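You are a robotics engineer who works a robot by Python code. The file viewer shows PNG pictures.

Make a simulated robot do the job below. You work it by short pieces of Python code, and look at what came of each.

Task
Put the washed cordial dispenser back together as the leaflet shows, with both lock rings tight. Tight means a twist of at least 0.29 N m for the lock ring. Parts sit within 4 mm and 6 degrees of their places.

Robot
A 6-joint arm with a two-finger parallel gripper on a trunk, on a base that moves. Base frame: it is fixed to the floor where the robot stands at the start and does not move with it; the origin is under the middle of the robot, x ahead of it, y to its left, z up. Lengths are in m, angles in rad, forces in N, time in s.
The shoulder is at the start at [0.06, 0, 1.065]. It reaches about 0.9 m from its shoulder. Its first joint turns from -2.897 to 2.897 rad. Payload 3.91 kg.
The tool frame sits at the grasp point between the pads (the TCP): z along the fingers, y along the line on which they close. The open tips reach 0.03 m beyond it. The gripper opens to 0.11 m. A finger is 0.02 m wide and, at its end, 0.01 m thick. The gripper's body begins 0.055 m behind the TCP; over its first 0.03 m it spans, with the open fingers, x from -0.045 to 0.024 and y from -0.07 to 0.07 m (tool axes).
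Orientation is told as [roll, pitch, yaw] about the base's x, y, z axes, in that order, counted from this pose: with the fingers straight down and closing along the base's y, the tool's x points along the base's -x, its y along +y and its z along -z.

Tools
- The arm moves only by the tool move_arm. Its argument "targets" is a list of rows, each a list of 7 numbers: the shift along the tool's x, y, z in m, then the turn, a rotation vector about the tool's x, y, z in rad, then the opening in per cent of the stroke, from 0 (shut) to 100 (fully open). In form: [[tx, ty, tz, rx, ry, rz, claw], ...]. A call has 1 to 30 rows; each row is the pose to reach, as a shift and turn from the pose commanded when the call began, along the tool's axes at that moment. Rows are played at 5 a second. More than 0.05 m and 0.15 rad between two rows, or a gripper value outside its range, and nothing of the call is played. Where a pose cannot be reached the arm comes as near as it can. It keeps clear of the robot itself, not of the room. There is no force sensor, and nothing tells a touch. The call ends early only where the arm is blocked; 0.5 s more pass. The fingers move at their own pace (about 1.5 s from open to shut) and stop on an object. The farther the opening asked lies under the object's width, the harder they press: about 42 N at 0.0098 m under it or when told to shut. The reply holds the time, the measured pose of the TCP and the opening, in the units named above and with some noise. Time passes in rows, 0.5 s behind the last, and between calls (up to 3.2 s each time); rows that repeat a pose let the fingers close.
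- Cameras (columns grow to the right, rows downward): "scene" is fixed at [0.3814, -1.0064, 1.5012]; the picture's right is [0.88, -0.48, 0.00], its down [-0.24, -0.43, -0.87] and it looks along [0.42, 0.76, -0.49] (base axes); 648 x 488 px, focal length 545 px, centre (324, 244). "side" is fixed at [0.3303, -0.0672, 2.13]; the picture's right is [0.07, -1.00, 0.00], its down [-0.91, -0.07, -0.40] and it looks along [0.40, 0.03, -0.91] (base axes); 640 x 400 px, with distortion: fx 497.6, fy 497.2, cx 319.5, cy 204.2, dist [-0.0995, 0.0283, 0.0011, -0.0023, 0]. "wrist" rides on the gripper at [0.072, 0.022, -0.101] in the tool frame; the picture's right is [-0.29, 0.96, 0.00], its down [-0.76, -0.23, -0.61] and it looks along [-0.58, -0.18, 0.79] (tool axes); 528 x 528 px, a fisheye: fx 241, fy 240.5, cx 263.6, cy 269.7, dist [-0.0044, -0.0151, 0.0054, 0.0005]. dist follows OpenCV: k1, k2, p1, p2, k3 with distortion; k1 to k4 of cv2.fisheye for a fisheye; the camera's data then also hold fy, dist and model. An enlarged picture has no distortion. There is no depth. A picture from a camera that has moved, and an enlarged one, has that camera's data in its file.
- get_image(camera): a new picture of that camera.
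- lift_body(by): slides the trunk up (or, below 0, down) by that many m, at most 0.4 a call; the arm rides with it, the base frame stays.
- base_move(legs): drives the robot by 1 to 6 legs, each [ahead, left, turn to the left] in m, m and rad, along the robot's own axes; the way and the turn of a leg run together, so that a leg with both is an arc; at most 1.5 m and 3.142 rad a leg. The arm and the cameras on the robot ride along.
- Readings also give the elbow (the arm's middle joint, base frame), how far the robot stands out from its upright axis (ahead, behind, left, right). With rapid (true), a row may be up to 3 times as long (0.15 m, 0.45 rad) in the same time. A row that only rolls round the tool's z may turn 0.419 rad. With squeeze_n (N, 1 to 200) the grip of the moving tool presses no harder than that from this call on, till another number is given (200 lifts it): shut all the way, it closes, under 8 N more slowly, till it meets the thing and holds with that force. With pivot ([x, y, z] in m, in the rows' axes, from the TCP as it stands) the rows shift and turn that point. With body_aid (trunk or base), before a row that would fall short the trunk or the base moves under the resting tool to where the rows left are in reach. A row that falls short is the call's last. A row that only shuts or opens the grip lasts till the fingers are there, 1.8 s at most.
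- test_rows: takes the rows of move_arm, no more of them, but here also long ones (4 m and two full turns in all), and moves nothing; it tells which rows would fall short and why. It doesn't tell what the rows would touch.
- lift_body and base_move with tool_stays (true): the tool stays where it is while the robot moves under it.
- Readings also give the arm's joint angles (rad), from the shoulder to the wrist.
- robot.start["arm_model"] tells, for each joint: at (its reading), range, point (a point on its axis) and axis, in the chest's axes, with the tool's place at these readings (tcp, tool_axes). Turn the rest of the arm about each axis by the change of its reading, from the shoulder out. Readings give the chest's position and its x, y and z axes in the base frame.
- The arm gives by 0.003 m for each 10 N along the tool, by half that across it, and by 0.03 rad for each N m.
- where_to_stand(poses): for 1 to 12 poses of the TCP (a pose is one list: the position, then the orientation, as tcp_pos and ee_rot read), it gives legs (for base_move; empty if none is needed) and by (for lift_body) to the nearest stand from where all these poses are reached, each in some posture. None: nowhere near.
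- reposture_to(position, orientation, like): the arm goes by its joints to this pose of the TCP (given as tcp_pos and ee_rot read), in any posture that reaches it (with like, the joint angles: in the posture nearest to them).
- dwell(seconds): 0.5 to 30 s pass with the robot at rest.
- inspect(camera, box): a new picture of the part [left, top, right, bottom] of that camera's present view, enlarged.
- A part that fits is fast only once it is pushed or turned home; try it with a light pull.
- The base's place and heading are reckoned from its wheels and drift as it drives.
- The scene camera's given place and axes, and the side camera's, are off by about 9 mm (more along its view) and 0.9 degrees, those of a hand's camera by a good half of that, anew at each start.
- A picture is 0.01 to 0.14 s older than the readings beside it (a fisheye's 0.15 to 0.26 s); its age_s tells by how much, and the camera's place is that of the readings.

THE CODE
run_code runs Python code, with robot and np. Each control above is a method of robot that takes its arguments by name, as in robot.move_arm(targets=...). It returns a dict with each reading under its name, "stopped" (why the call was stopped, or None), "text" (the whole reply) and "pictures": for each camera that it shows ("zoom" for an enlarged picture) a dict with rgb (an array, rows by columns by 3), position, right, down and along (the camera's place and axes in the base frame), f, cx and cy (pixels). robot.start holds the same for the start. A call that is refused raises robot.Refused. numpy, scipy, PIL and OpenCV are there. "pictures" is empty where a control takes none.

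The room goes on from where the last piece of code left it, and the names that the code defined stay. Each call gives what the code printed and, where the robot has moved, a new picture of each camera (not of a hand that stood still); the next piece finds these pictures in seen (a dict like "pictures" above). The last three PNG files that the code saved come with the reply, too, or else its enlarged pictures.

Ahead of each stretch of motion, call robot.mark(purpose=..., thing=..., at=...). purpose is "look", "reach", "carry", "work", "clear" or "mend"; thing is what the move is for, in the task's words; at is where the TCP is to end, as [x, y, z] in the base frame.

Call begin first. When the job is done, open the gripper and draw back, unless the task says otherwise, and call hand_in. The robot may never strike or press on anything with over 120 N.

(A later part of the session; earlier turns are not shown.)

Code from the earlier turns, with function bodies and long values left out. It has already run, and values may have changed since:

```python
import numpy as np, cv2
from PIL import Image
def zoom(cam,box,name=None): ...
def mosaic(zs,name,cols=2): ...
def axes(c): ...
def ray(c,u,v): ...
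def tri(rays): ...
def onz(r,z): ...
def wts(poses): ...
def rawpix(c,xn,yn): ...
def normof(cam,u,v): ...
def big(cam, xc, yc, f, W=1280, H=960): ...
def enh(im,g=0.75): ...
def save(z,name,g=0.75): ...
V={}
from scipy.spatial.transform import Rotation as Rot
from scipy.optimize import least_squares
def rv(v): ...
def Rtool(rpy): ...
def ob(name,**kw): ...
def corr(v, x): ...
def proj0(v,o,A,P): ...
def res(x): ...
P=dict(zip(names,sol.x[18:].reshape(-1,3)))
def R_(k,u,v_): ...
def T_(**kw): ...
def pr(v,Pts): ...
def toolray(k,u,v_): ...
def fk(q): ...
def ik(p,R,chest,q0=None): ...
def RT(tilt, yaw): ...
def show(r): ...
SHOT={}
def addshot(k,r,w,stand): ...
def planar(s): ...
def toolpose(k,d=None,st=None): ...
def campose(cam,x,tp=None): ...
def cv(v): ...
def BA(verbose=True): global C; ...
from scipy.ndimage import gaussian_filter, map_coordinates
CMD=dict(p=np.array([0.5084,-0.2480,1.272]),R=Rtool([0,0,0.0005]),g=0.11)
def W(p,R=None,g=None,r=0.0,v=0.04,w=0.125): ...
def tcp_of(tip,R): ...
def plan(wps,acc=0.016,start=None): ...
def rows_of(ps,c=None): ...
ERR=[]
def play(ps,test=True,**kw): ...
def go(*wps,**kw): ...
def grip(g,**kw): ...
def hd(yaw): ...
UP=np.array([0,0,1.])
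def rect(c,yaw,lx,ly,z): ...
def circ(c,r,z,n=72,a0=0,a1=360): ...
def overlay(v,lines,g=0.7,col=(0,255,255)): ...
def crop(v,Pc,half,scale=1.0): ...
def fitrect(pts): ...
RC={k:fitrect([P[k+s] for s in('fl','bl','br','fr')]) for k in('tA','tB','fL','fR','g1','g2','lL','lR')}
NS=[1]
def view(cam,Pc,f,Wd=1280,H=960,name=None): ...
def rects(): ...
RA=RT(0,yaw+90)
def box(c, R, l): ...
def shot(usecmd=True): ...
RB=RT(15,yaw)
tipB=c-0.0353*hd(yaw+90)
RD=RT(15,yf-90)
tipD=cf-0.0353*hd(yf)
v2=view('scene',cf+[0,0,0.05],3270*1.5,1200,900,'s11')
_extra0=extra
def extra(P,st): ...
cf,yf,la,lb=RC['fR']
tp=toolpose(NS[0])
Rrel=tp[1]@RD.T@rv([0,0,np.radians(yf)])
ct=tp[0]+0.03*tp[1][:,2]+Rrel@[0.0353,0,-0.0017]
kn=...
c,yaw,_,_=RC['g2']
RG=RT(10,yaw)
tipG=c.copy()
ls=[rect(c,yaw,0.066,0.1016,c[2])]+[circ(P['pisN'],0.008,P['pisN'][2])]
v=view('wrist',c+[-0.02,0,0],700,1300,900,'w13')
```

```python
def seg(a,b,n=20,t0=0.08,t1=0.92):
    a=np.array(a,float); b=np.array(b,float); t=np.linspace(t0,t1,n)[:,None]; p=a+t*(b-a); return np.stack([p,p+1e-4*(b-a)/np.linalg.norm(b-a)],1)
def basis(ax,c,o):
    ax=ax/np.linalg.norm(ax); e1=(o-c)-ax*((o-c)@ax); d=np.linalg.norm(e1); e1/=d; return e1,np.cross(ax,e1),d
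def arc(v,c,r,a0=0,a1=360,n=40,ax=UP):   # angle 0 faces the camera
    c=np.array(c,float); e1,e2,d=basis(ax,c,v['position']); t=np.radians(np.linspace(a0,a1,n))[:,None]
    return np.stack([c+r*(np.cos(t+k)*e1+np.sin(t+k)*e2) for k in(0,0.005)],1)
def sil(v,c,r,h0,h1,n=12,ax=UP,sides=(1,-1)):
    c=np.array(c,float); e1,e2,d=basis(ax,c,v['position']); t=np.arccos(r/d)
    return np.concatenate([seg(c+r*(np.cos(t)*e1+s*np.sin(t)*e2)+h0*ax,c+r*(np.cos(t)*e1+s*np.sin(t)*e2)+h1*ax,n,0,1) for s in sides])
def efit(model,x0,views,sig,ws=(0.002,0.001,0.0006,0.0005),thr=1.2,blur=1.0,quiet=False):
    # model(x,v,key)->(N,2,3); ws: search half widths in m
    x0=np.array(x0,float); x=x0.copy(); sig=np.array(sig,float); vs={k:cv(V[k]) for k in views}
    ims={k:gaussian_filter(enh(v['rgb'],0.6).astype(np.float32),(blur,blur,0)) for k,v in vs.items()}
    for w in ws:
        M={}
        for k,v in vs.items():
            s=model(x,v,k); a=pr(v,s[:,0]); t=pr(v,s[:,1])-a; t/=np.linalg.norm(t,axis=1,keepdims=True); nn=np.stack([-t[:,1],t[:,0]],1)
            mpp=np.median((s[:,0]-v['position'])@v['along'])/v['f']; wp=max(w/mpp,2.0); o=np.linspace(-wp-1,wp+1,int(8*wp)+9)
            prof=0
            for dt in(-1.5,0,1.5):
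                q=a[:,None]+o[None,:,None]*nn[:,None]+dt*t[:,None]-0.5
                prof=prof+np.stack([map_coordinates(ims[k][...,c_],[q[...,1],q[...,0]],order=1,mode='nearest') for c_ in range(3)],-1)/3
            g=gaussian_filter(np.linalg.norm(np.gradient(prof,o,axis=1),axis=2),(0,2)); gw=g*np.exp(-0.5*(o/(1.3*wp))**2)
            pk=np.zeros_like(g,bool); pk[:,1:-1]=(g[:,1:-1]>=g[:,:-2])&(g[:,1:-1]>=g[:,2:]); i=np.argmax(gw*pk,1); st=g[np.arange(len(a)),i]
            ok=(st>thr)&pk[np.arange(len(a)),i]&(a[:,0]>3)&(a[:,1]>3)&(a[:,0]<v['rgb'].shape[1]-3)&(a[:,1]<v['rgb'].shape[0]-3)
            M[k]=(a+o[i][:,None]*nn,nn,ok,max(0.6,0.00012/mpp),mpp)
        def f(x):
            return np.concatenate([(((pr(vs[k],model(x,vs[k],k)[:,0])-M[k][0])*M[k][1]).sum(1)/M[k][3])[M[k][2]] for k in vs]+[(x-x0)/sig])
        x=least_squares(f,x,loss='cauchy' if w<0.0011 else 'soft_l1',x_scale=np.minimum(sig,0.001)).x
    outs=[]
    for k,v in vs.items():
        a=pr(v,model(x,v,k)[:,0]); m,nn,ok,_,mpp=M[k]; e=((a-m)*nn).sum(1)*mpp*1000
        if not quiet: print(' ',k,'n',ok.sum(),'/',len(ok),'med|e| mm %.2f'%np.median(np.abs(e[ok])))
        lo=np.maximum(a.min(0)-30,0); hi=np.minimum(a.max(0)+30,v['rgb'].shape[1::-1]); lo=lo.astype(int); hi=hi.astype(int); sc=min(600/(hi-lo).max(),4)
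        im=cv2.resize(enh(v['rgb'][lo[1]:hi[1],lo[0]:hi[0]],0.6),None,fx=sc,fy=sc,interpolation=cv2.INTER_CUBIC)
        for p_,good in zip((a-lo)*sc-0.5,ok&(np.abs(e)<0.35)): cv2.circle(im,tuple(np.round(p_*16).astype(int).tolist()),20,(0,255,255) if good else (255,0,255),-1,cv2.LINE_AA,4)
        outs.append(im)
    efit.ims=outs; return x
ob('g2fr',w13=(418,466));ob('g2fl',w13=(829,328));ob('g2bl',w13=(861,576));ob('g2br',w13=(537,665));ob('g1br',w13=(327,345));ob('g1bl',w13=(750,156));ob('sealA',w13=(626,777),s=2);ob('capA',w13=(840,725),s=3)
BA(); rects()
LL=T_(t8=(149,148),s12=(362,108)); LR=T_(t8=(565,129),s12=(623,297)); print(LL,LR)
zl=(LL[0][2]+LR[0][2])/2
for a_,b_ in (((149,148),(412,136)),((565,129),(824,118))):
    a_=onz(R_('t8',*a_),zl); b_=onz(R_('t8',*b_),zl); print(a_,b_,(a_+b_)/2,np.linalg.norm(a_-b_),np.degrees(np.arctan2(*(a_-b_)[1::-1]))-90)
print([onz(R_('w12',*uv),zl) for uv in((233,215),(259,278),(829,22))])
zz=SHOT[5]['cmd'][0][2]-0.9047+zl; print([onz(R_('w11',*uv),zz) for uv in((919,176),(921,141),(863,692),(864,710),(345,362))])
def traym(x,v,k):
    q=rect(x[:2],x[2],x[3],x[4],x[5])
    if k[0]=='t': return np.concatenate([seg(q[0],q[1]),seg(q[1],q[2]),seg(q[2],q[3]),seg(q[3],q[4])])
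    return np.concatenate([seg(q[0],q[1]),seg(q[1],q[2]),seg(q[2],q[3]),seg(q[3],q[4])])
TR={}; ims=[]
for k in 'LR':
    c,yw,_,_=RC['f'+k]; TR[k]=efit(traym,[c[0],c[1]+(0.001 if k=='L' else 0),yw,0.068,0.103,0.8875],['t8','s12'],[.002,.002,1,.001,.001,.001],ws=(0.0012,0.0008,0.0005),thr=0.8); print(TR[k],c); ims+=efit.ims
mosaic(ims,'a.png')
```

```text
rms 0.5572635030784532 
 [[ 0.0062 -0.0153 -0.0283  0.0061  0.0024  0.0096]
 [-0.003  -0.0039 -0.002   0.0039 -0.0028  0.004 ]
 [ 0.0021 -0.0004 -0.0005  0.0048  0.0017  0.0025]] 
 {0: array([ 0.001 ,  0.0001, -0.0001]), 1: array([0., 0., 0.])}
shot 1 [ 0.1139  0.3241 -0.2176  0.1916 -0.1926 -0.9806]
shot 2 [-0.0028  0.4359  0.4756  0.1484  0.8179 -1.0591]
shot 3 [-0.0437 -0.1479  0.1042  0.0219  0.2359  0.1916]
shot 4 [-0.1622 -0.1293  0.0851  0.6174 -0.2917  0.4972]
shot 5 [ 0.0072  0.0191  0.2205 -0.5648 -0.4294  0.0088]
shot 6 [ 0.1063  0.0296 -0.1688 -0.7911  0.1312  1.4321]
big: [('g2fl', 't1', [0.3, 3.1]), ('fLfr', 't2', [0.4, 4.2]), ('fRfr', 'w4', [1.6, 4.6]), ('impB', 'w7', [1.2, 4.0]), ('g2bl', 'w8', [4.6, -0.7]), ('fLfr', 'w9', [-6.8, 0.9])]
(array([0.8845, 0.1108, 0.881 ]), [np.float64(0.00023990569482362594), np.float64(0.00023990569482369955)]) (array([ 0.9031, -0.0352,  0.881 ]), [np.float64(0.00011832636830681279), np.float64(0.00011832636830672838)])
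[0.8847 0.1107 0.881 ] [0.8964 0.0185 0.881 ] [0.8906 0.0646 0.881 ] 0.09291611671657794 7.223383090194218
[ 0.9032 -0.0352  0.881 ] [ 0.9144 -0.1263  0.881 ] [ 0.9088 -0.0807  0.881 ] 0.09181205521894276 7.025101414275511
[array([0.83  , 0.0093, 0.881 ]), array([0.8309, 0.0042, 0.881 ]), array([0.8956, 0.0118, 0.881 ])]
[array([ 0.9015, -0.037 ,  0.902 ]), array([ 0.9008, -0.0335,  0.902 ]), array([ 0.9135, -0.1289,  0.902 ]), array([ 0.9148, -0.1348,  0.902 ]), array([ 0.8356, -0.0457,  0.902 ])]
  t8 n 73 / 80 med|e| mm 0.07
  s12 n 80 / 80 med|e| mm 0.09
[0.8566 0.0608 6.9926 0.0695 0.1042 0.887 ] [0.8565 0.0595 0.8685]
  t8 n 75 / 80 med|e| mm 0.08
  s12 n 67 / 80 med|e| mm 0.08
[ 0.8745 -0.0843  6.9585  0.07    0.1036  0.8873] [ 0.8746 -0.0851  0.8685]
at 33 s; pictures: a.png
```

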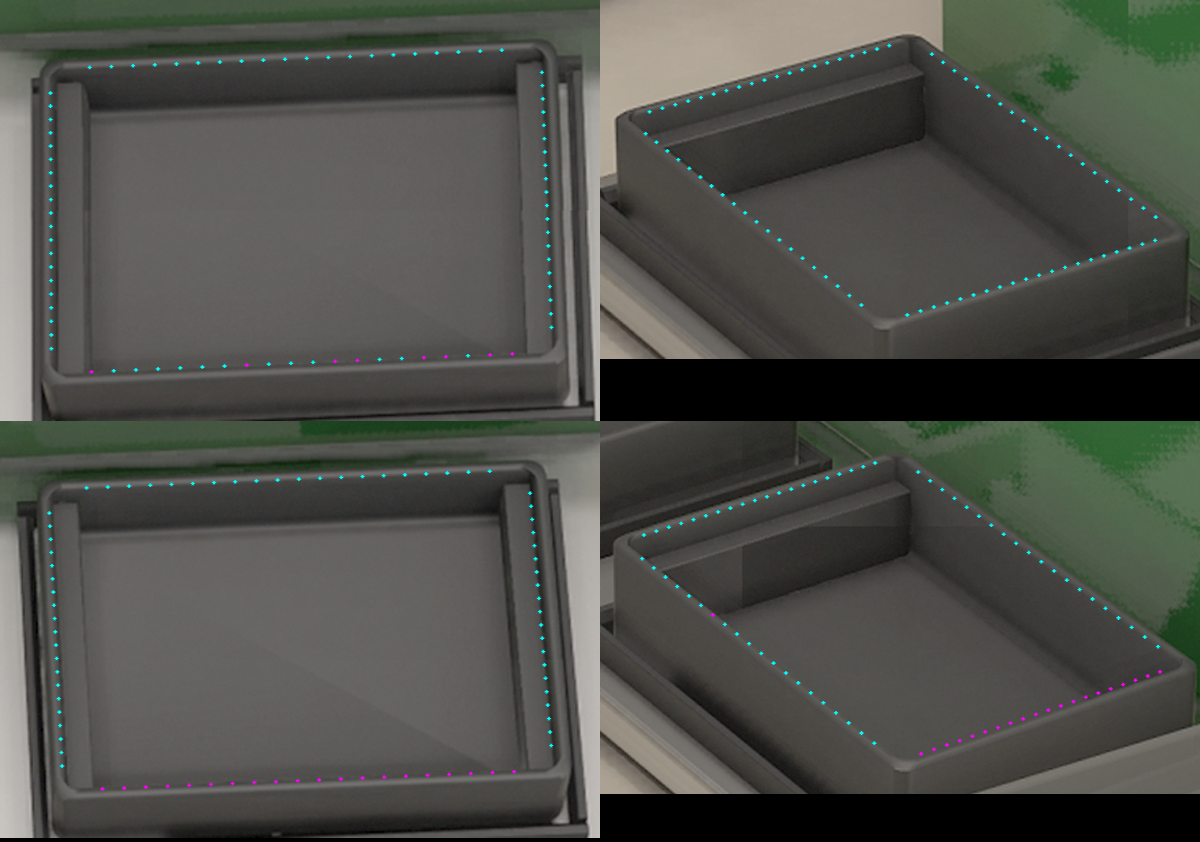

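```python
c,yaw,_,_=RC['g2']; print(RC['g2']); RG=RT(10,yaw); tipG=c.copy(); tipG[2]=c[2]+0.0058
go(W(tcp_of(tipG,RG)+[0.0005,0,0],RG,0.104,v=0.02)); grip(0,squeeze_n=20)
t=TR['L']; RD=RT(10,t[2]); tipD=np.array([t[0],t[1],0.885+0.0062])
robot.mark(purpose='carry',thing='grate',at=tcp_of(tipD,RD).tolist())
go(W(CMD['p']+0.075*UP,r=0.04),W(tcp_of(tipD,RD)+0.06*UP-0.015*hd(7),RD,r=0.05),W(tcp_of(tipD,RD)+0.016*UP,RD,v=0.025))
shot(); tp=toolpose(NS[0]); cg=tp[0]+0.03*tp[1][:,2]-0.0062*UP
ls=[rect(t[:2],t[2],0.068,0.104,0.887),rect(cg,t[2],0.066,0.1015,cg[2])]
v=view('wrist',cg+[-0.015,0,0],800,1300,800,'w14'); v2=view('scene',cg+[0,0,0.035],3270*1.5,1200,900,'s13'); Image.fromarray(overlay(v,ls,0.5)).save('a.png'); Image.fromarray(overlay(v2,ls,0.5)).save('b.png')
```

```text
(array([0.649 , 0.2849, 0.8638]), np.float64(13.121144895416826), np.float64(0.06638091310927666), np.float64(0.1016084352249086))
n 4 t 34.2 tcp [0.6432, 0.2841, 0.8995] err mm [-1.2  0.4  0.3] mrad [-1. -5.  2.] open 0.104 q [-0.8   1.01  1.37 -0.17  0.62  0.7 ] chest z 1.147
n 1 t 35.3 tcp [0.6431, 0.2839, 0.8997] err mm [-1.3  0.2  0.5] mrad [-2. -3.  1.] open 0.0951 q [-0.8   1.01  1.37 -0.16  0.62  0.7 ] chest z 1.147
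n 13 t 38.4 tcp [0.851, 0.0599, 0.9362] err mm [-0.4 -0.3 -0.5] mrad [-4.  2.  1.] open 0.0951 q [-0.25  1.08  1.06 -0.03  0.83  0.14] chest z 1.1465
at 38 s; pictures: scene, wrist, side, a.png, b.png
```

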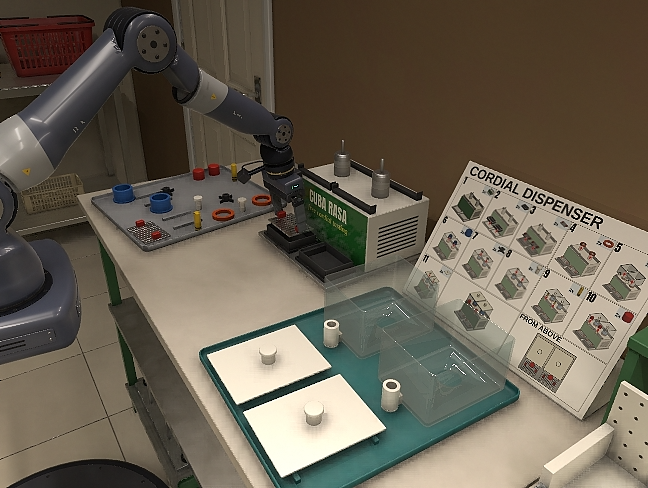

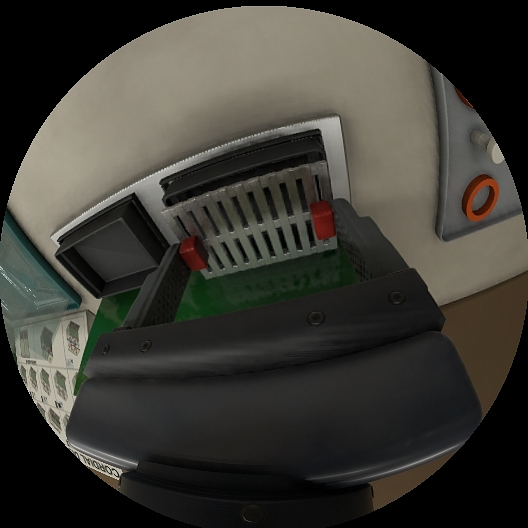

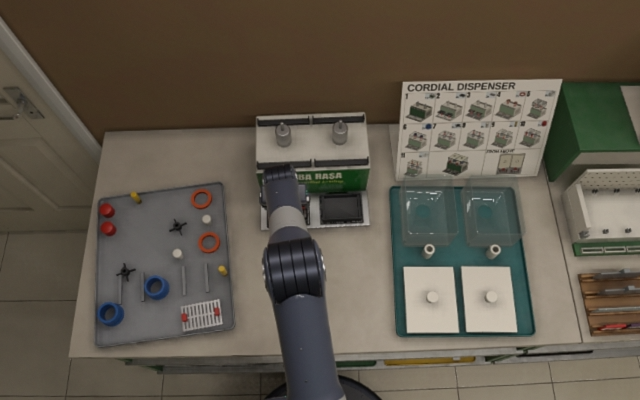

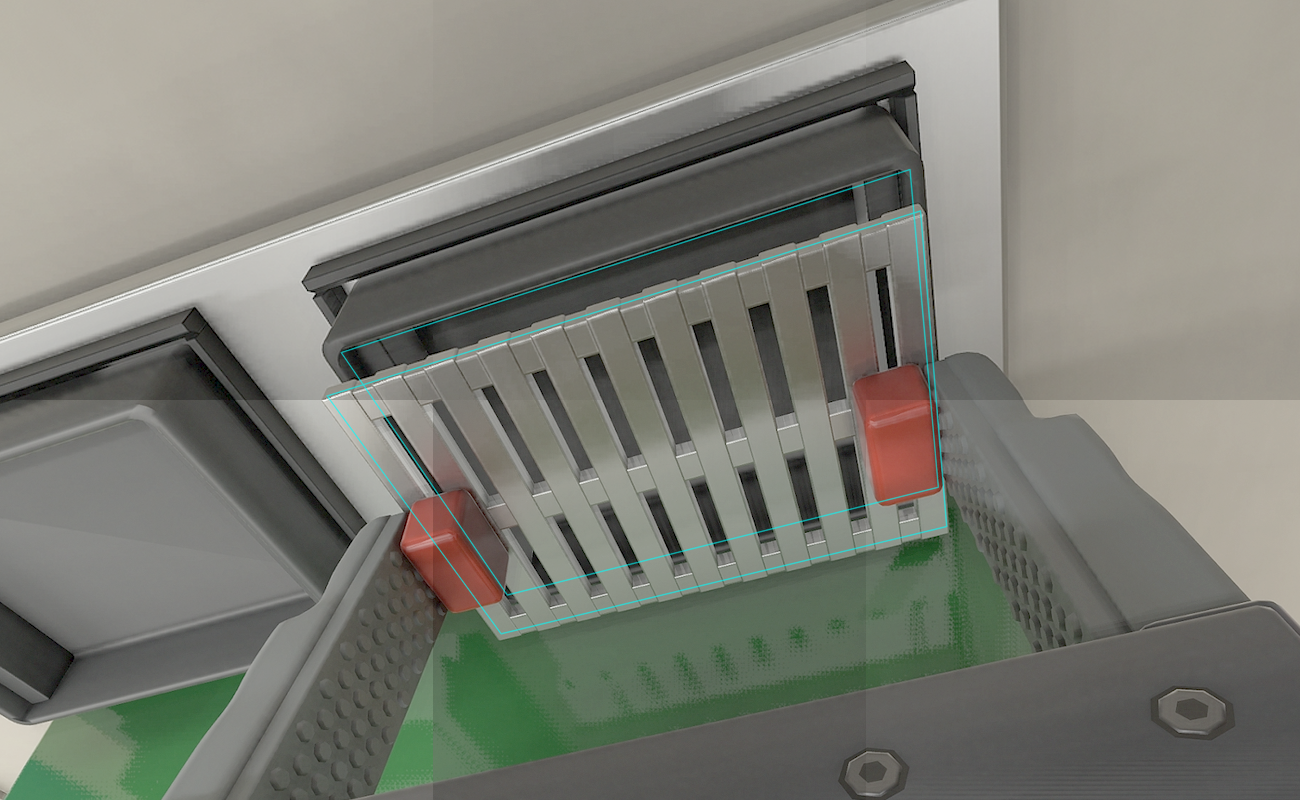

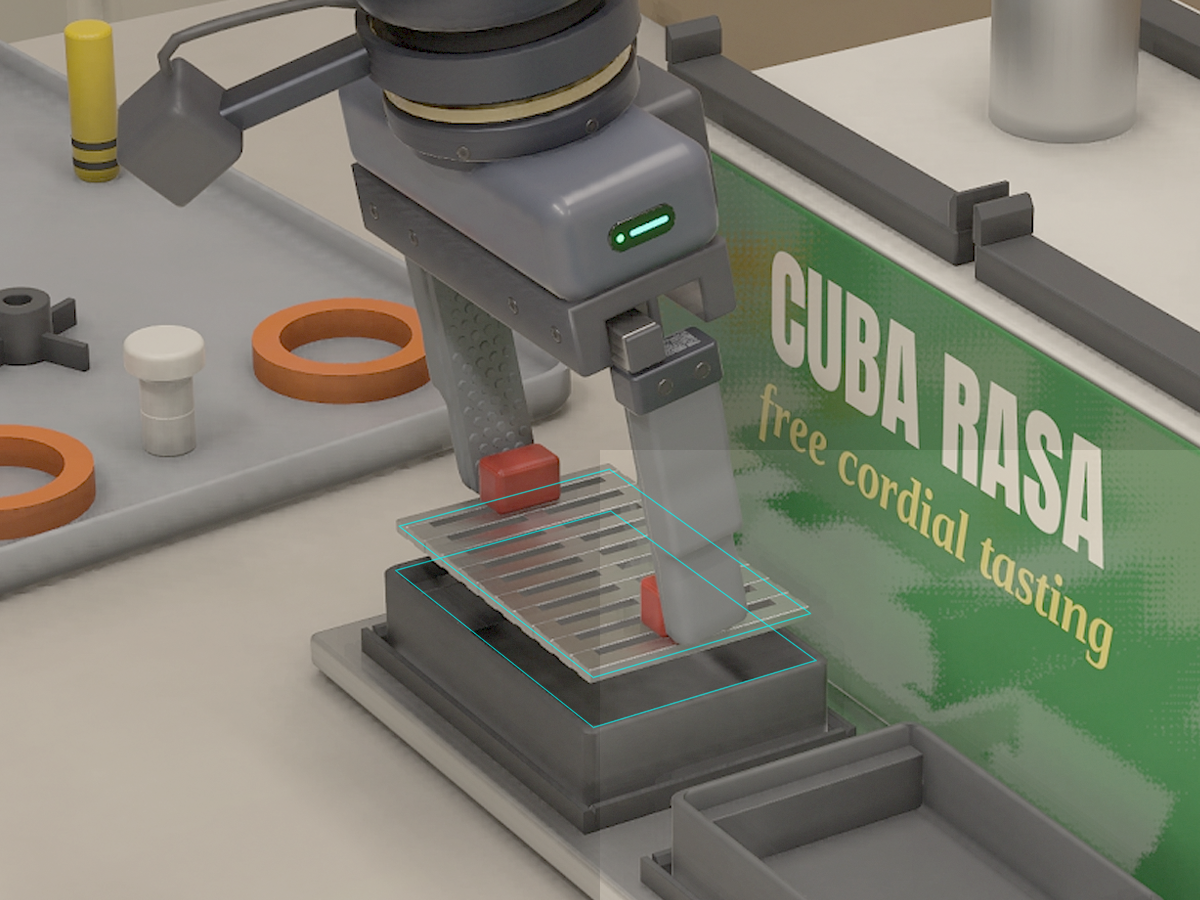

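```python
go(W(CMD['p']+[0.0002,0,-0.0175],v=0.007))
assert ERR[-1][2]<2.5
robot.mark(purpose='clear',thing='grate',at=(CMD['p']+0.05*UP).tolist())
grip(0.106)
c,yaw,_,_=RC['g1']; print(RC['g1']); RG=RT(10,yaw); tipG=c.copy(); tipG[2]=c[2]+0.0058
robot.mark(purpose='reach',thing='grate',at=tcp_of(tipG,RG).tolist())
go(W(CMD['p']+0.055*UP-0.01*hd(7),r=0.04),W(tcp_of(tipG,RG)+0.085*UP,RG,r=0.05),W(tcp_of(tipG,RG)+0.015*UP+[0.0005,0,0],v=0.03),W(tcp_of(tipG,RG)+[0.0005,0,0],v=0.015))
grip(0)
t=TR['R']; RD=RT(10,t[2]); tipD=np.array([t[0],t[1],0.885+0.0062])
robot.mark(purpose='carry',thing='grate',at=tcp_of(tipD,RD).tolist())
go(W(CMD['p']+0.085*UP,r=0.035),W(tcp_of(tipD,RD)+0.06*UP-0.015*hd(7),RD,r=0.05),W(tcp_of(tipD,RD)+0.016*UP,RD,v=0.025))
shot(); tp=toolpose(NS[0]); cg=tp[0]+0.03*tp[1][:,2]-0.0058*UP
ls=[rect(t[:2],t[2],0.068,0.104,0.887),rect(cg,t[2],0.066,0.1015,cg[2])]
v=view('wrist',cg+[-0.015,0,0],800,1100,700,'w15'); v2=view('scene',cg+[0,0.05,0.0],3270*1.5,1100,700,'s14'); mosaic([overlay(v,ls,0.5),overlay(v2,ls,0.5)],'a.png',1)
```

```text
n 3 t 39.5 tcp [0.8513, 0.0597, 0.9199] err mm [-0.3 -0.5  0.7] mrad [-1.  0. -2.] open 0.0951 q [-0.25  1.11  1.06 -0.03  0.8   0.14] chest z 1.1466
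n 1 t 40.0 tcp [0.8511, 0.0596, 0.9204] err mm [-0.5 -0.6  1.2] mrad [-1.  1. -0.] open 0.1061 q [-0.25  1.11  1.05 -0.03  0.81  0.14] chest z 1.1465
(array([0.5571, 0.2531, 0.8558]), np.float64(15.601039062553927), np.float64(0.06660512205051564), np.float64(0.10052868773008701))
n 15 t 43.9 tcp [0.5519, 0.2515, 0.8908] err mm [-0.6 -0.2 -0.4] mrad [ 2. -2. -1.] open 0.106 q [-0.9   0.9   1.69 -0.26  0.42  0.86] chest z 1.1454
n 1 t 45.1 tcp [0.5521, 0.252, 0.8913] err mm [-0.4  0.3  0.1] mrad [-1. -1. -1.] open 0.0952 q [-0.9   0.9   1.69 -0.26  0.42  0.86] chest z 1.1454
n 17 t 49.7 tcp [0.8692, -0.0852, 0.9353] err mm [-0.2 -0.3 -1.4] mrad [1. 4. 1.] open 0.0952 q [ 0.01  1.08  1.05  0.03  0.84 -0.15] chest z 1.1453
at 50 s; pictures: scene, wrist, side, a.png
```

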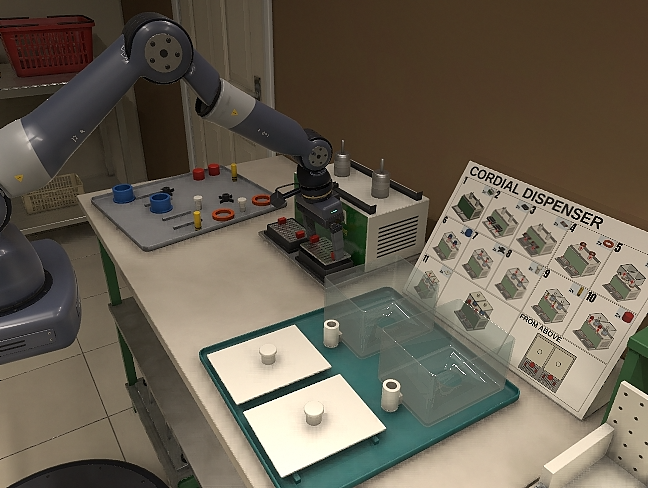

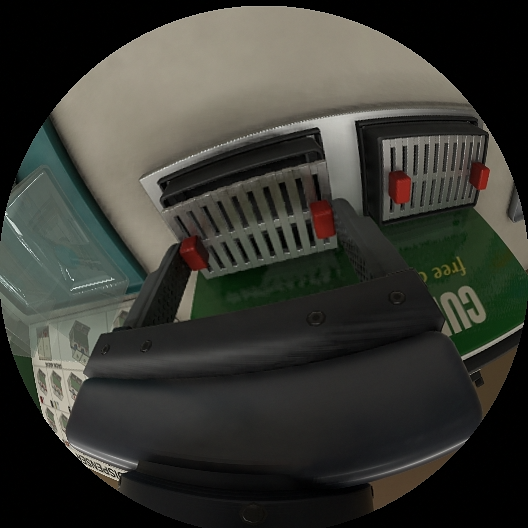

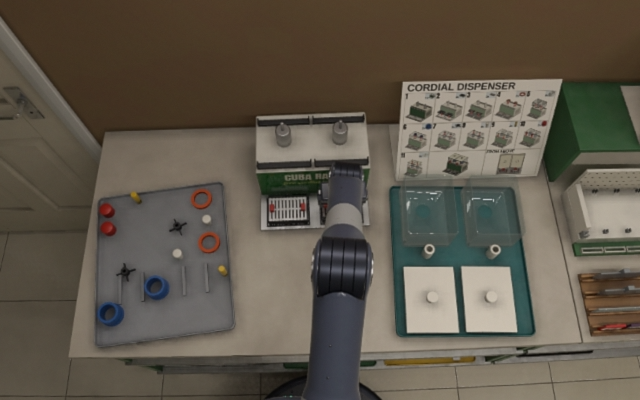

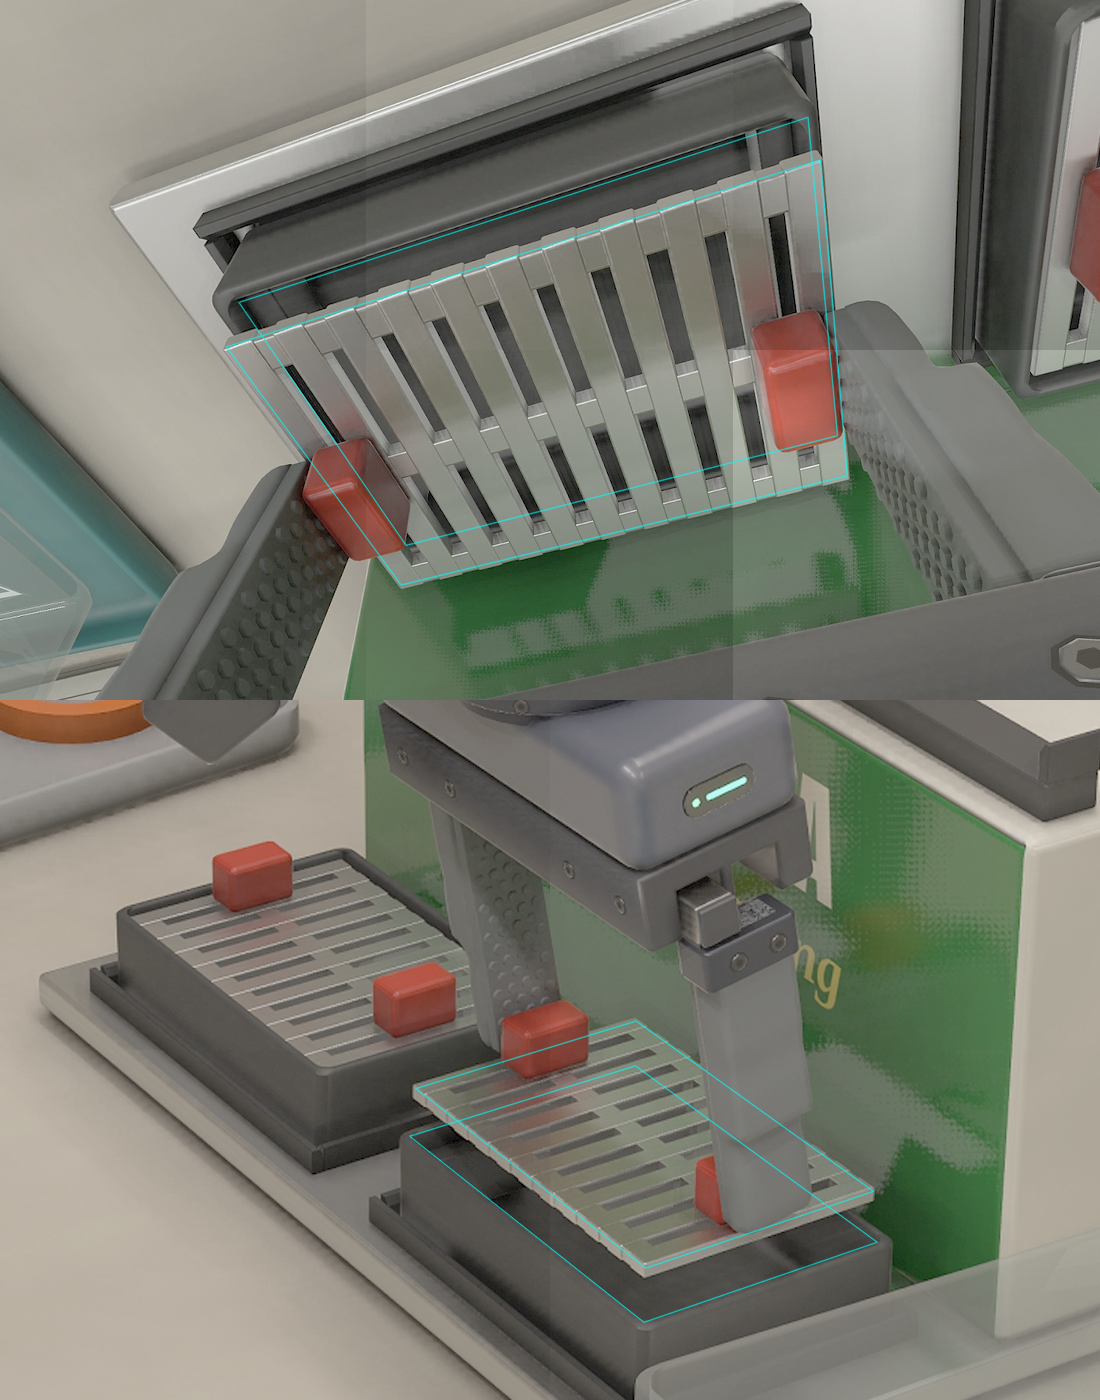

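```python
ob('@a+',s14=(403,57));ob('@b+',s14=(449,89));ob('@b-',s14=(569,169));ob('@a-',s14=(620,204));ob('@a+',s13=(374,211));ob('@b+',s13=(414,236));ob('@b-',s13=(513,305));ob('@a-',s13=(556,334))
ob('fLfr',w14=(305,283),s=4);ob('fLfl',w14=(914,80),s=4);ob('fRfr',w15=(195,231),s=4);ob('fRfl',w15=(812,25),s=4)
BA(); rects()
def sealm(x,v,k): c=np.array([x[0],x[1],x[2]]); return np.concatenate([arc(v,c,x[3]),arc(v,c,x[4]),arc(v,c-x[5]*UP,x[3],-55,55,15)])
ims=[]; FIT={}
for n,vs in(('sealA',['s1','t1','w13']),('sealB',['s1','t1','w10'])):
    FIT[n]=efit(sealm,[*P[n],0.028,0.02,0.011],vs,[.002]*6); print(n,FIT[n]); ims+=efit.ims
def postm(x,v,k):
    c=np.array([x[0],x[1],0]); return np.concatenate([sil(v,c,x[2],1.015,1.045),sil(v,c,x[3],1.066,1.082),arc(v,c+x[4]*UP,x[2],-70,70,20)])
for n in 'LR':
    FIT['post'+n]=efit(postm,[*P['pin'+n][:2],0.019,0.0037,0.997],['s2','t2'],[.002]*5,thr=0.6); print(n,FIT['post'+n],P['pin'+n],P['post'+n]); ims+=efit.ims
mosaic([cv2.resize(i,None,fx=0.6,fy=0.6,interpolation=cv2.INTER_AREA) for i in ims],'a.png',4)
```

```text
rms 0.5517334373061911 
 [[ 0.0062 -0.015  -0.0282  0.006   0.0025  0.0091]
 [-0.0029 -0.0037 -0.0017  0.0039 -0.0028  0.0037]
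 [ 0.002  -0.0006 -0.0003  0.0048  0.0017  0.0025]] 
 {0: array([ 0.0009,  0.    , -0.0002]), 1: array([0., 0., 0.])}
shot 3 [-0.0419 -0.1358  0.0816  0.1208  0.1529  0.1862]
shot 4 [-0.1688 -0.1357  0.0894  0.7001 -0.3043  0.5443]
shot 5 [-0.0094  0.0451  0.2324 -0.596  -0.7658  0.0987]
shot 6 [ 0.0941  0.0244 -0.1732 -0.6944  0.0953  1.4529]
shot 7 [ 0.0053  0.0693 -0.0074 -0.1678 -0.0219  0.0819]
shot 8 [-0.0768 -0.2048  0.1057  0.0466  0.3693 -0.2354]
big: [('g2fl', 't1', [0.3, 3.1]), ('fRfr', 'w4', [1.0, 4.2]), ('impB', 'w7', [1.3, 4.0]), ('g2bl', 'w8', [4.6, -0.7]), ('fLfr', 'w9', [-8.2, 1.2])]
  s1 n 95 / 95 med|e| mm 0.11
  t1 n 95 / 95 med|e| mm 0.09
  w13 n 95 / 95 med|e| mm 0.28
sealA [0.7524 0.2642 0.8625 0.0289 0.0204 0.0097]
  s1 n 95 / 95 med|e| mm 0.10
  t1 n 95 / 95 med|e| mm 0.10
  w10 n 25 / 95 med|e| mm 0.42
sealB [0.8794 0.3076 0.8626 0.0289 0.0204 0.0097]
  s2 n 67 / 68 med|e| mm 0.10
  t2 n 67 / 68 med|e| mm 0.10
L [1.0012 0.077  0.02   0.004  0.9989] [1.0008 0.077  1.0844] [1.0008 0.0769 1.0544]
  s2 n 62 / 68 med|e| mm 0.08
  t2 n 68 / 68 med|e| mm 0.08
R [ 1.0191 -0.0678  0.0199  0.004   0.9989] [ 1.0188 -0.0678  1.0844] [ 1.0187 -0.0678  1.0545]
at 50 s; pictures: a.png
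```

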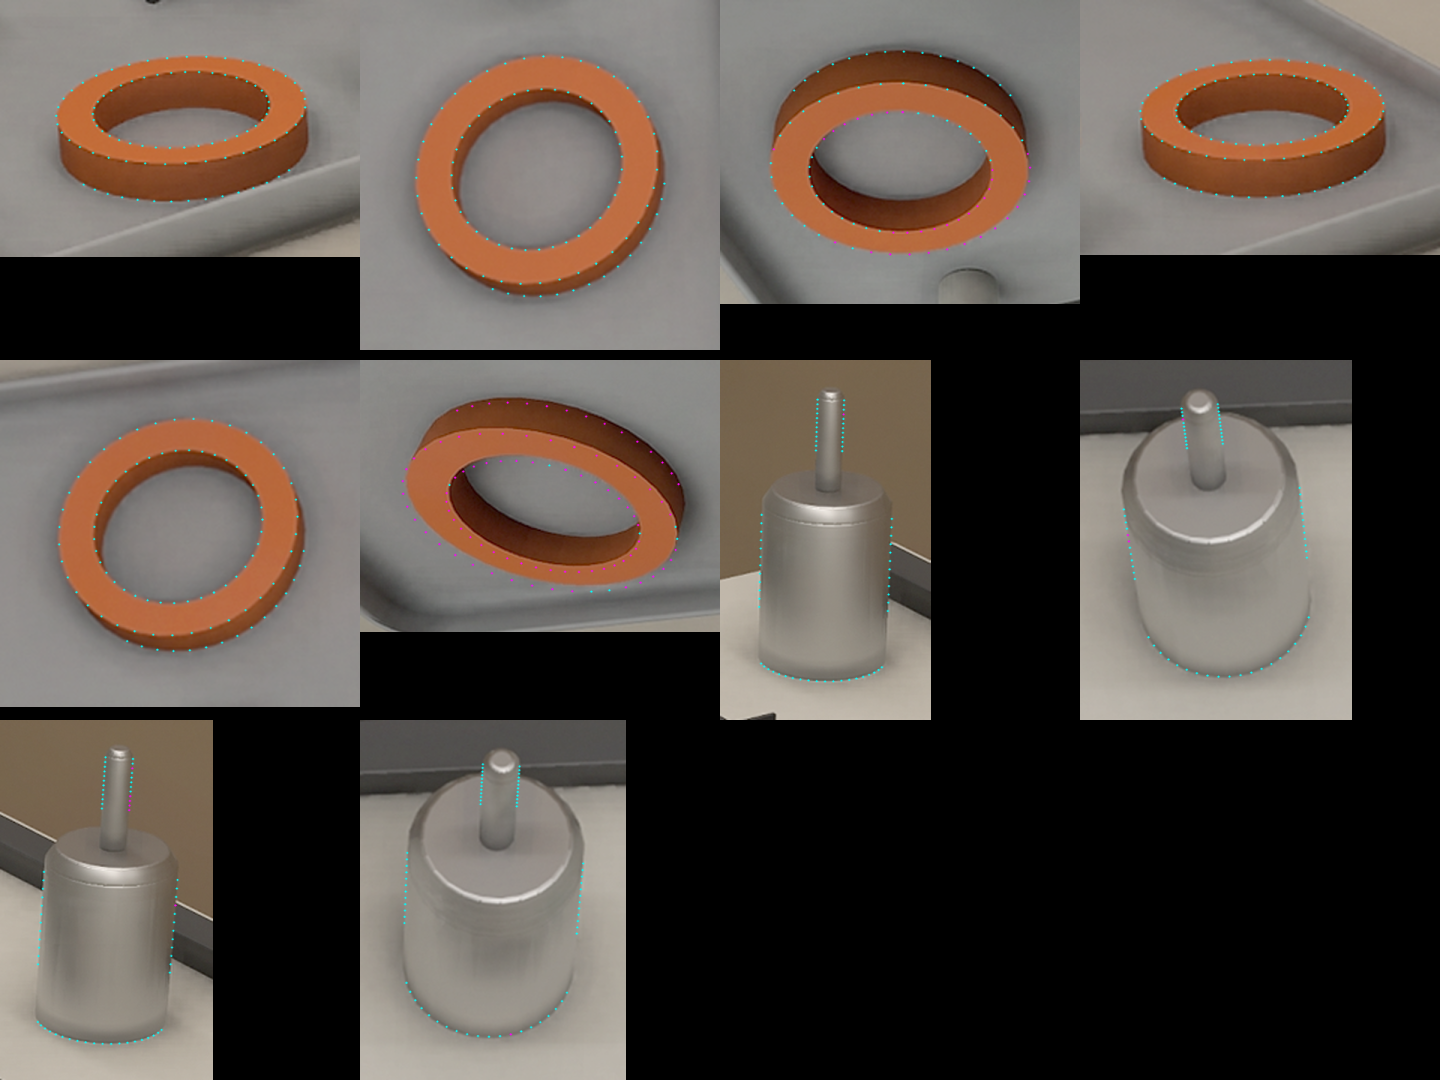

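```python
go(W(CMD['p']+[0.0002,0,-0.0175],v=0.007))
assert ERR[-1][2]<2.5
robot.mark(purpose='clear',thing='grate',at=(CMD['p']+0.05*UP).tolist())
grip(0.106)
def tipfor(c,zc,tilt,yaw,a=0.005):
    # TCP for a round part at c, with the pads' lowest corner at height zc
    R=RT(tilt,yaw); return tcp_of(np.array([c[0],c[1],zc+0.01*np.sin(np.radians(tilt))])+a*hd(yaw),R),R
pA,RA=tipfor(FIT['sealA'],0.8540,25,45)
robot.mark(purpose='reach',thing='seal',at=pA.tolist())
go(W(CMD['p']+0.06*UP-0.02*hd(7),r=0.04),W(pA+0.085*UP,RA,0.068,r=0.05),W(pA+0.02*UP,RA,0.068,v=0.03))
shot(); tp=toolpose(NS[0])
view('wrist',FIT['sealA'][:3],800,1100,800,'w16'); view('scene',FIT['sealA'][:3]+[0,0,0.04],3270*1.3,1100,800,'s15')
ls=[circ(FIT['sealA'],r_,0.8625) for r_ in(0.0289,0.0204)]
mosaic([overlay('w16',ls),overlay('s15',ls)],'a.png',1)
v=view('scene',[0.865,-0.03,0.88],3270,700,450); v2=view('side',[0.865,-0.015,0.88],2980,700,450); mosaic([enh(v['rgb'],0.6),enh(v2['rgb'],0.6)],'b.png',2)
```

```text
n 3 t 50.6 tcp [0.8686, -0.0852, 0.9228] err mm [-1.  -0.3  3.6] mrad [14. -1.  1.] open 0.0953 q [ 0.01  1.11  1.05  0.05  0.82 -0.16] chest z 1.147
Traceback (most recent call last):
  File "code34", line 3, in <module>
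    assert ERR[-1][2]<2.5
           ^^^^^^^^^^^^^^
AssertionError
at 51 s; pictures: scene, wrist, side
```

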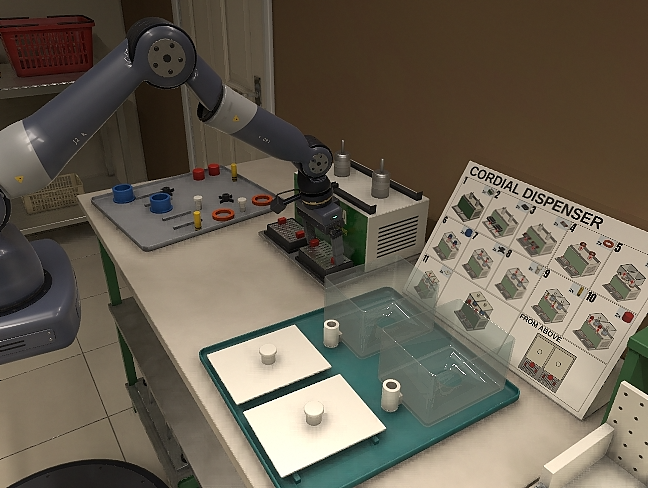

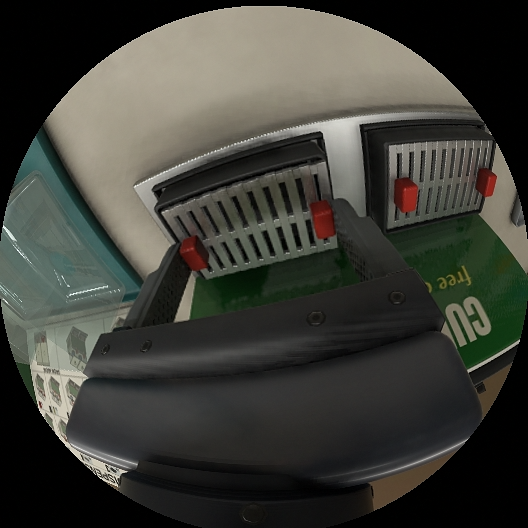

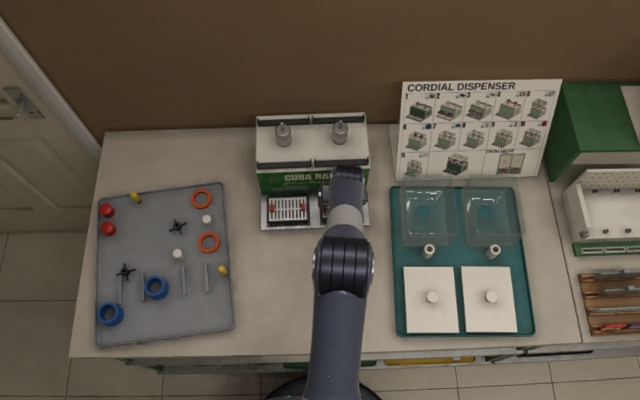

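```python
shot(False); t=TR['R']; cg=np.array([t[0],t[1],0.887])
ls=[rect(t[:2],t[2],0.068,0.104,0.887)]
v=view('wrist',cg+[-0.015,0,0],1000,1300,800,'w16'); v2=view('scene',cg+[0,0.0,0.0],3270*2.2,1300,700,'s15'); save(v,'a.png',0.5); Image.fromarray(overlay(v2,ls,0.5)).save('b.png')
```

```text
at 51 s; pictures: a.png, b.png
```

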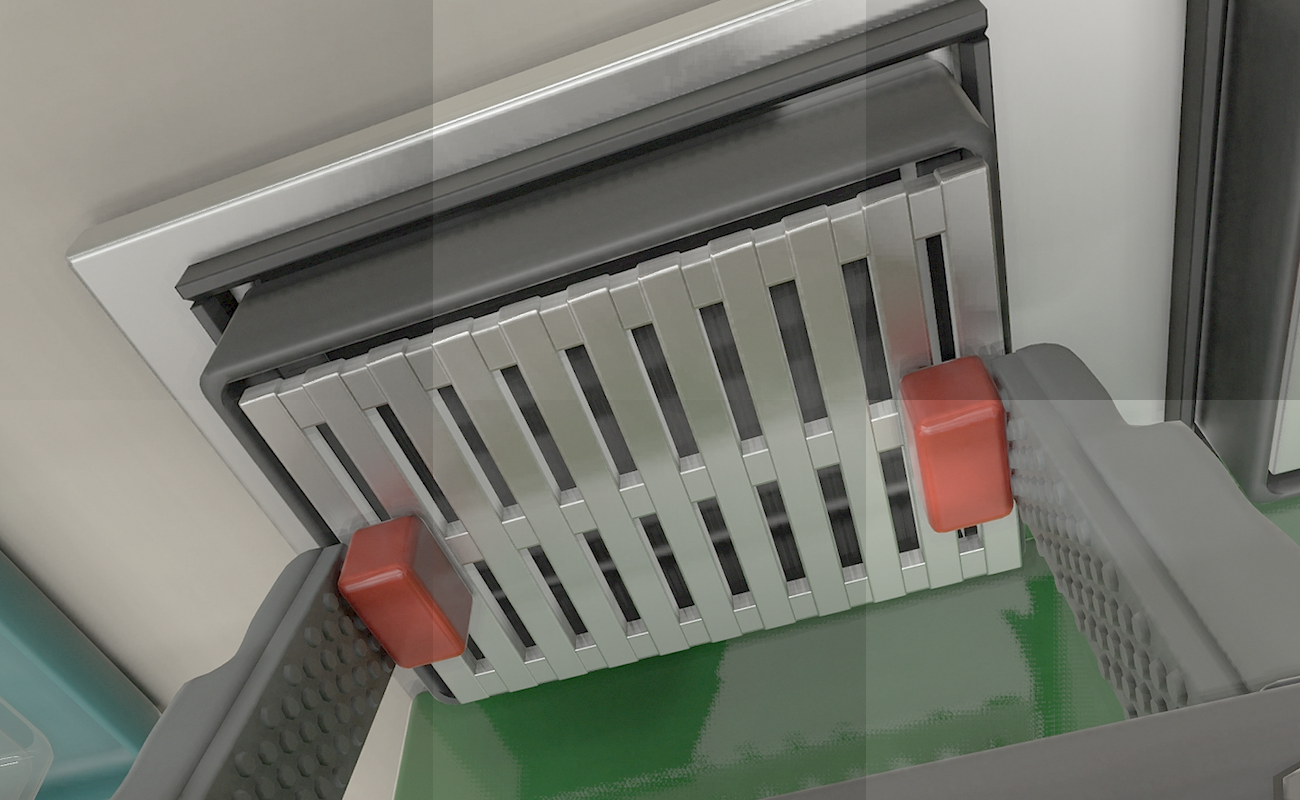

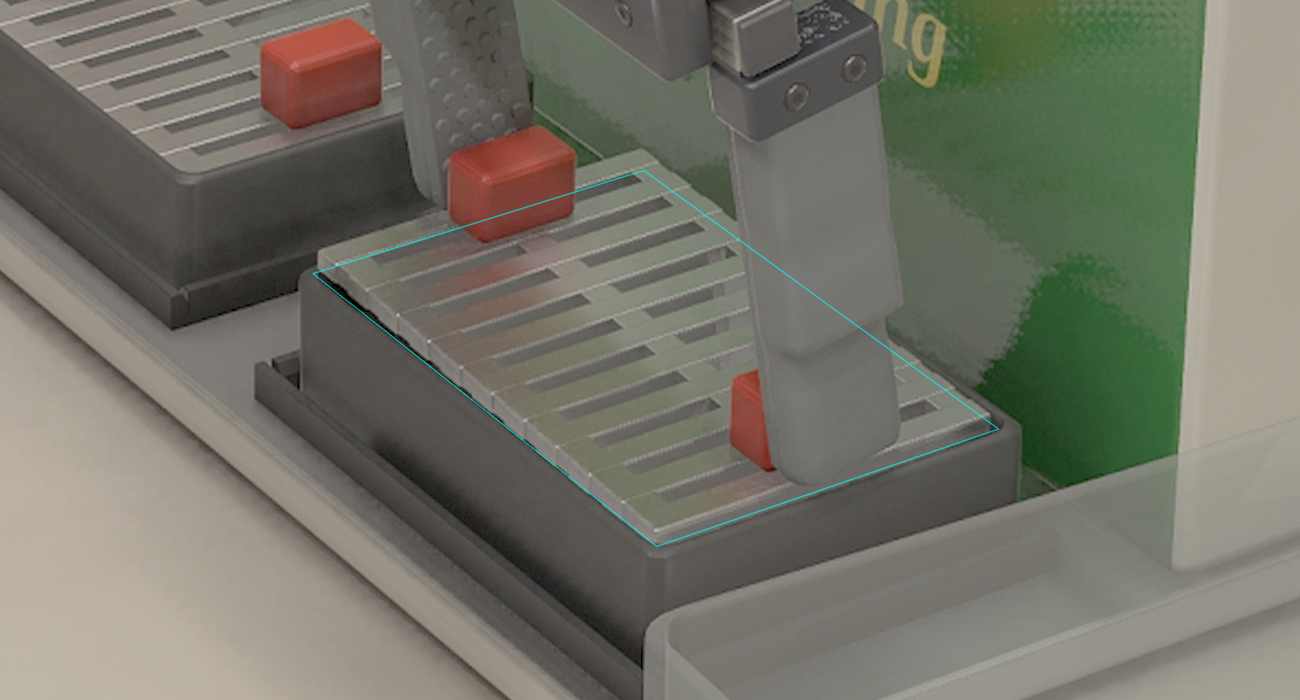

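```python
ob('fRfr',w16=(176,287),s=3);ob('fRfl',w16=(988,25),s=3);ob('@a-',s15=(624,13),s=2); BA(False); print(SHOT[NS[0]]['d']*1000)
pts=[T_(w16=a,s15=b) for a,b in(((986,163),(319,250)),((1021,567),(645,148)),((461,702),(990,412)),((238,403),(655,529)))]
print(pts); print(fitrect([p[0] for p in pts]))
for k in 'R':
    TR[k]=efit(traym,TR[k],['t8','s12'],[.002,.002,1,.001,.001,.001],ws=(0.0008,0.0005),thr=0.8); print(TR[k])
print([onz(R_('w16',*uv),0.8872) for uv in((229,386),(335,543),(600,268),(900,168),(985,160))])
```

```text
[ 0.0591 -0.0471  0.0351  0.1782  0.5751  0.3429]
[(array([ 0.8343, -0.0386,  0.8922]), [np.float64(0.00034998527983100654), np.float64(0.00034998527983079344)]), (array([ 0.9009, -0.03  ,  0.8917]), [np.float64(0.0005457490035718716), np.float64(0.0005457490035719045)]), (array([ 0.9135, -0.1303,  0.8893]), [np.float64(0.00019411204310791012), np.float64(0.0001941120431078147)]), (array([ 0.8475, -0.1385,  0.8891]), [np.float64(6.255594173762357e-05), np.float64(6.255594173778392e-05)])]
(array([ 0.8741, -0.0843,  0.8906]), np.float64(7.309780730093327), np.float64(0.06683237701808849), np.float64(0.10091194515443909))
  t8 n 80 / 80 med|e| mm 0.07
  s12 n 58 / 80 med|e| mm 0.09
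[ 0.8743 -0.0847  7.0394  0.0705  0.1036  0.8872]
[array([ 0.8459, -0.1394,  0.8872]), array([ 0.8747, -0.1374,  0.8872]), array([ 0.8397, -0.086 ,  0.8872]), array([ 0.8347, -0.0476,  0.8872]), array([ 0.8357, -0.0374,  0.8872])]
at 51 s; pictures: none, as the robot has not moved
```

```python
robot.mark(purpose='mend',thing='grate',at=(CMD['p']+[0,-0.0008,0]).tolist())
p0=CMD['p'].copy(); R1=rv([0,0,np.radians(-0.2)])@CMD['R']; d=np.array([0.0002,-0.0008,0])
play([(p0+0.0055*UP,CMD['R'],0),(p0+0.006*UP+d,R1,0),(p0+0.0055*UP+d,R1,0),(p0+0.002*UP+d,R1,0),(p0+d,R1,0)])
shot(False); v2=view('scene',cg+[0,0.0,0.0],3270*1.6,1000,560); save(v2,'b.png',0.5)
```

```text
n 5 t 51.8 tcp [0.8699, -0.0859, 0.9239] err mm [ 0.1 -0.2  4.7] mrad [11. -2.  6.] open 0.0952 q [ 0.01  1.1   1.05  0.05  0.81 -0.16] chest z 1.147
at 52 s; pictures: scene, wrist, side, b.png
```

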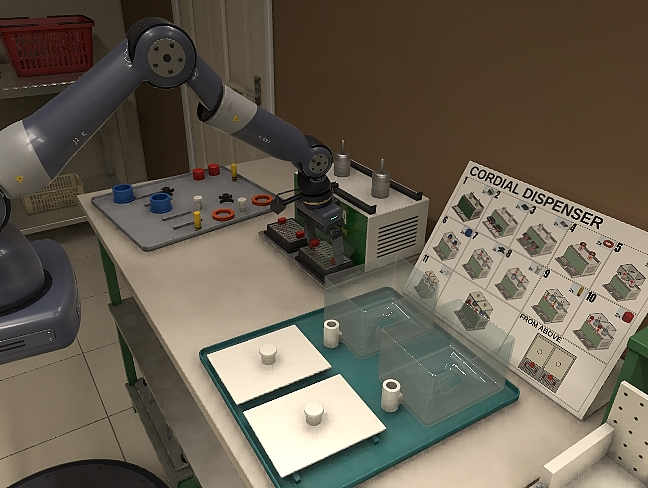

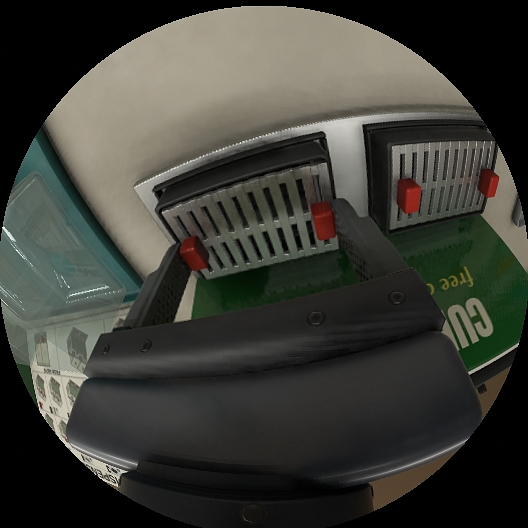

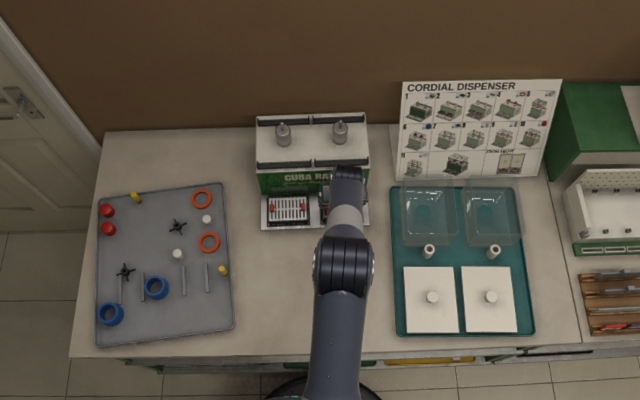

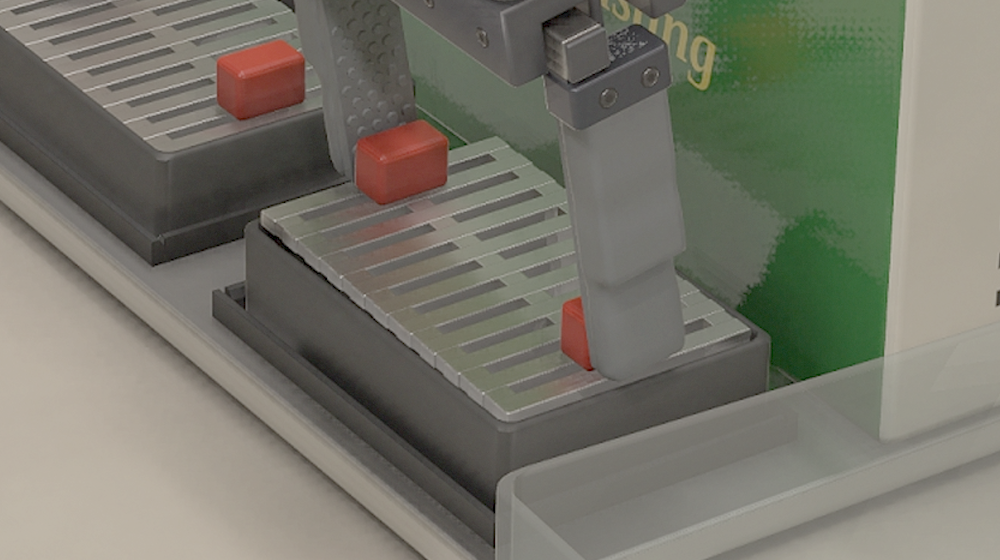

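```python
view('wrist',cg+[-0.015,0,0],1000,1300,800,'w17'); view('scene',cg,3270*2.2,1300,700,'s16')
q=rect(t[:2],t[2],0.066,0.1015,0.889)
mosaic([enh(view('wrist',q[i],2400,400,400)['rgb'],0.45) for i in range(4)]+[enh(view('scene',q[i],3270*5,400,400)['rgb'],0.45) for i in range(4)],'a.png',4)
save(V['w17'],'b.png',0.5); save(V['s16'],'c.png',0.5)
```

```text
at 52 s; pictures: a.png, b.png, c.png
```

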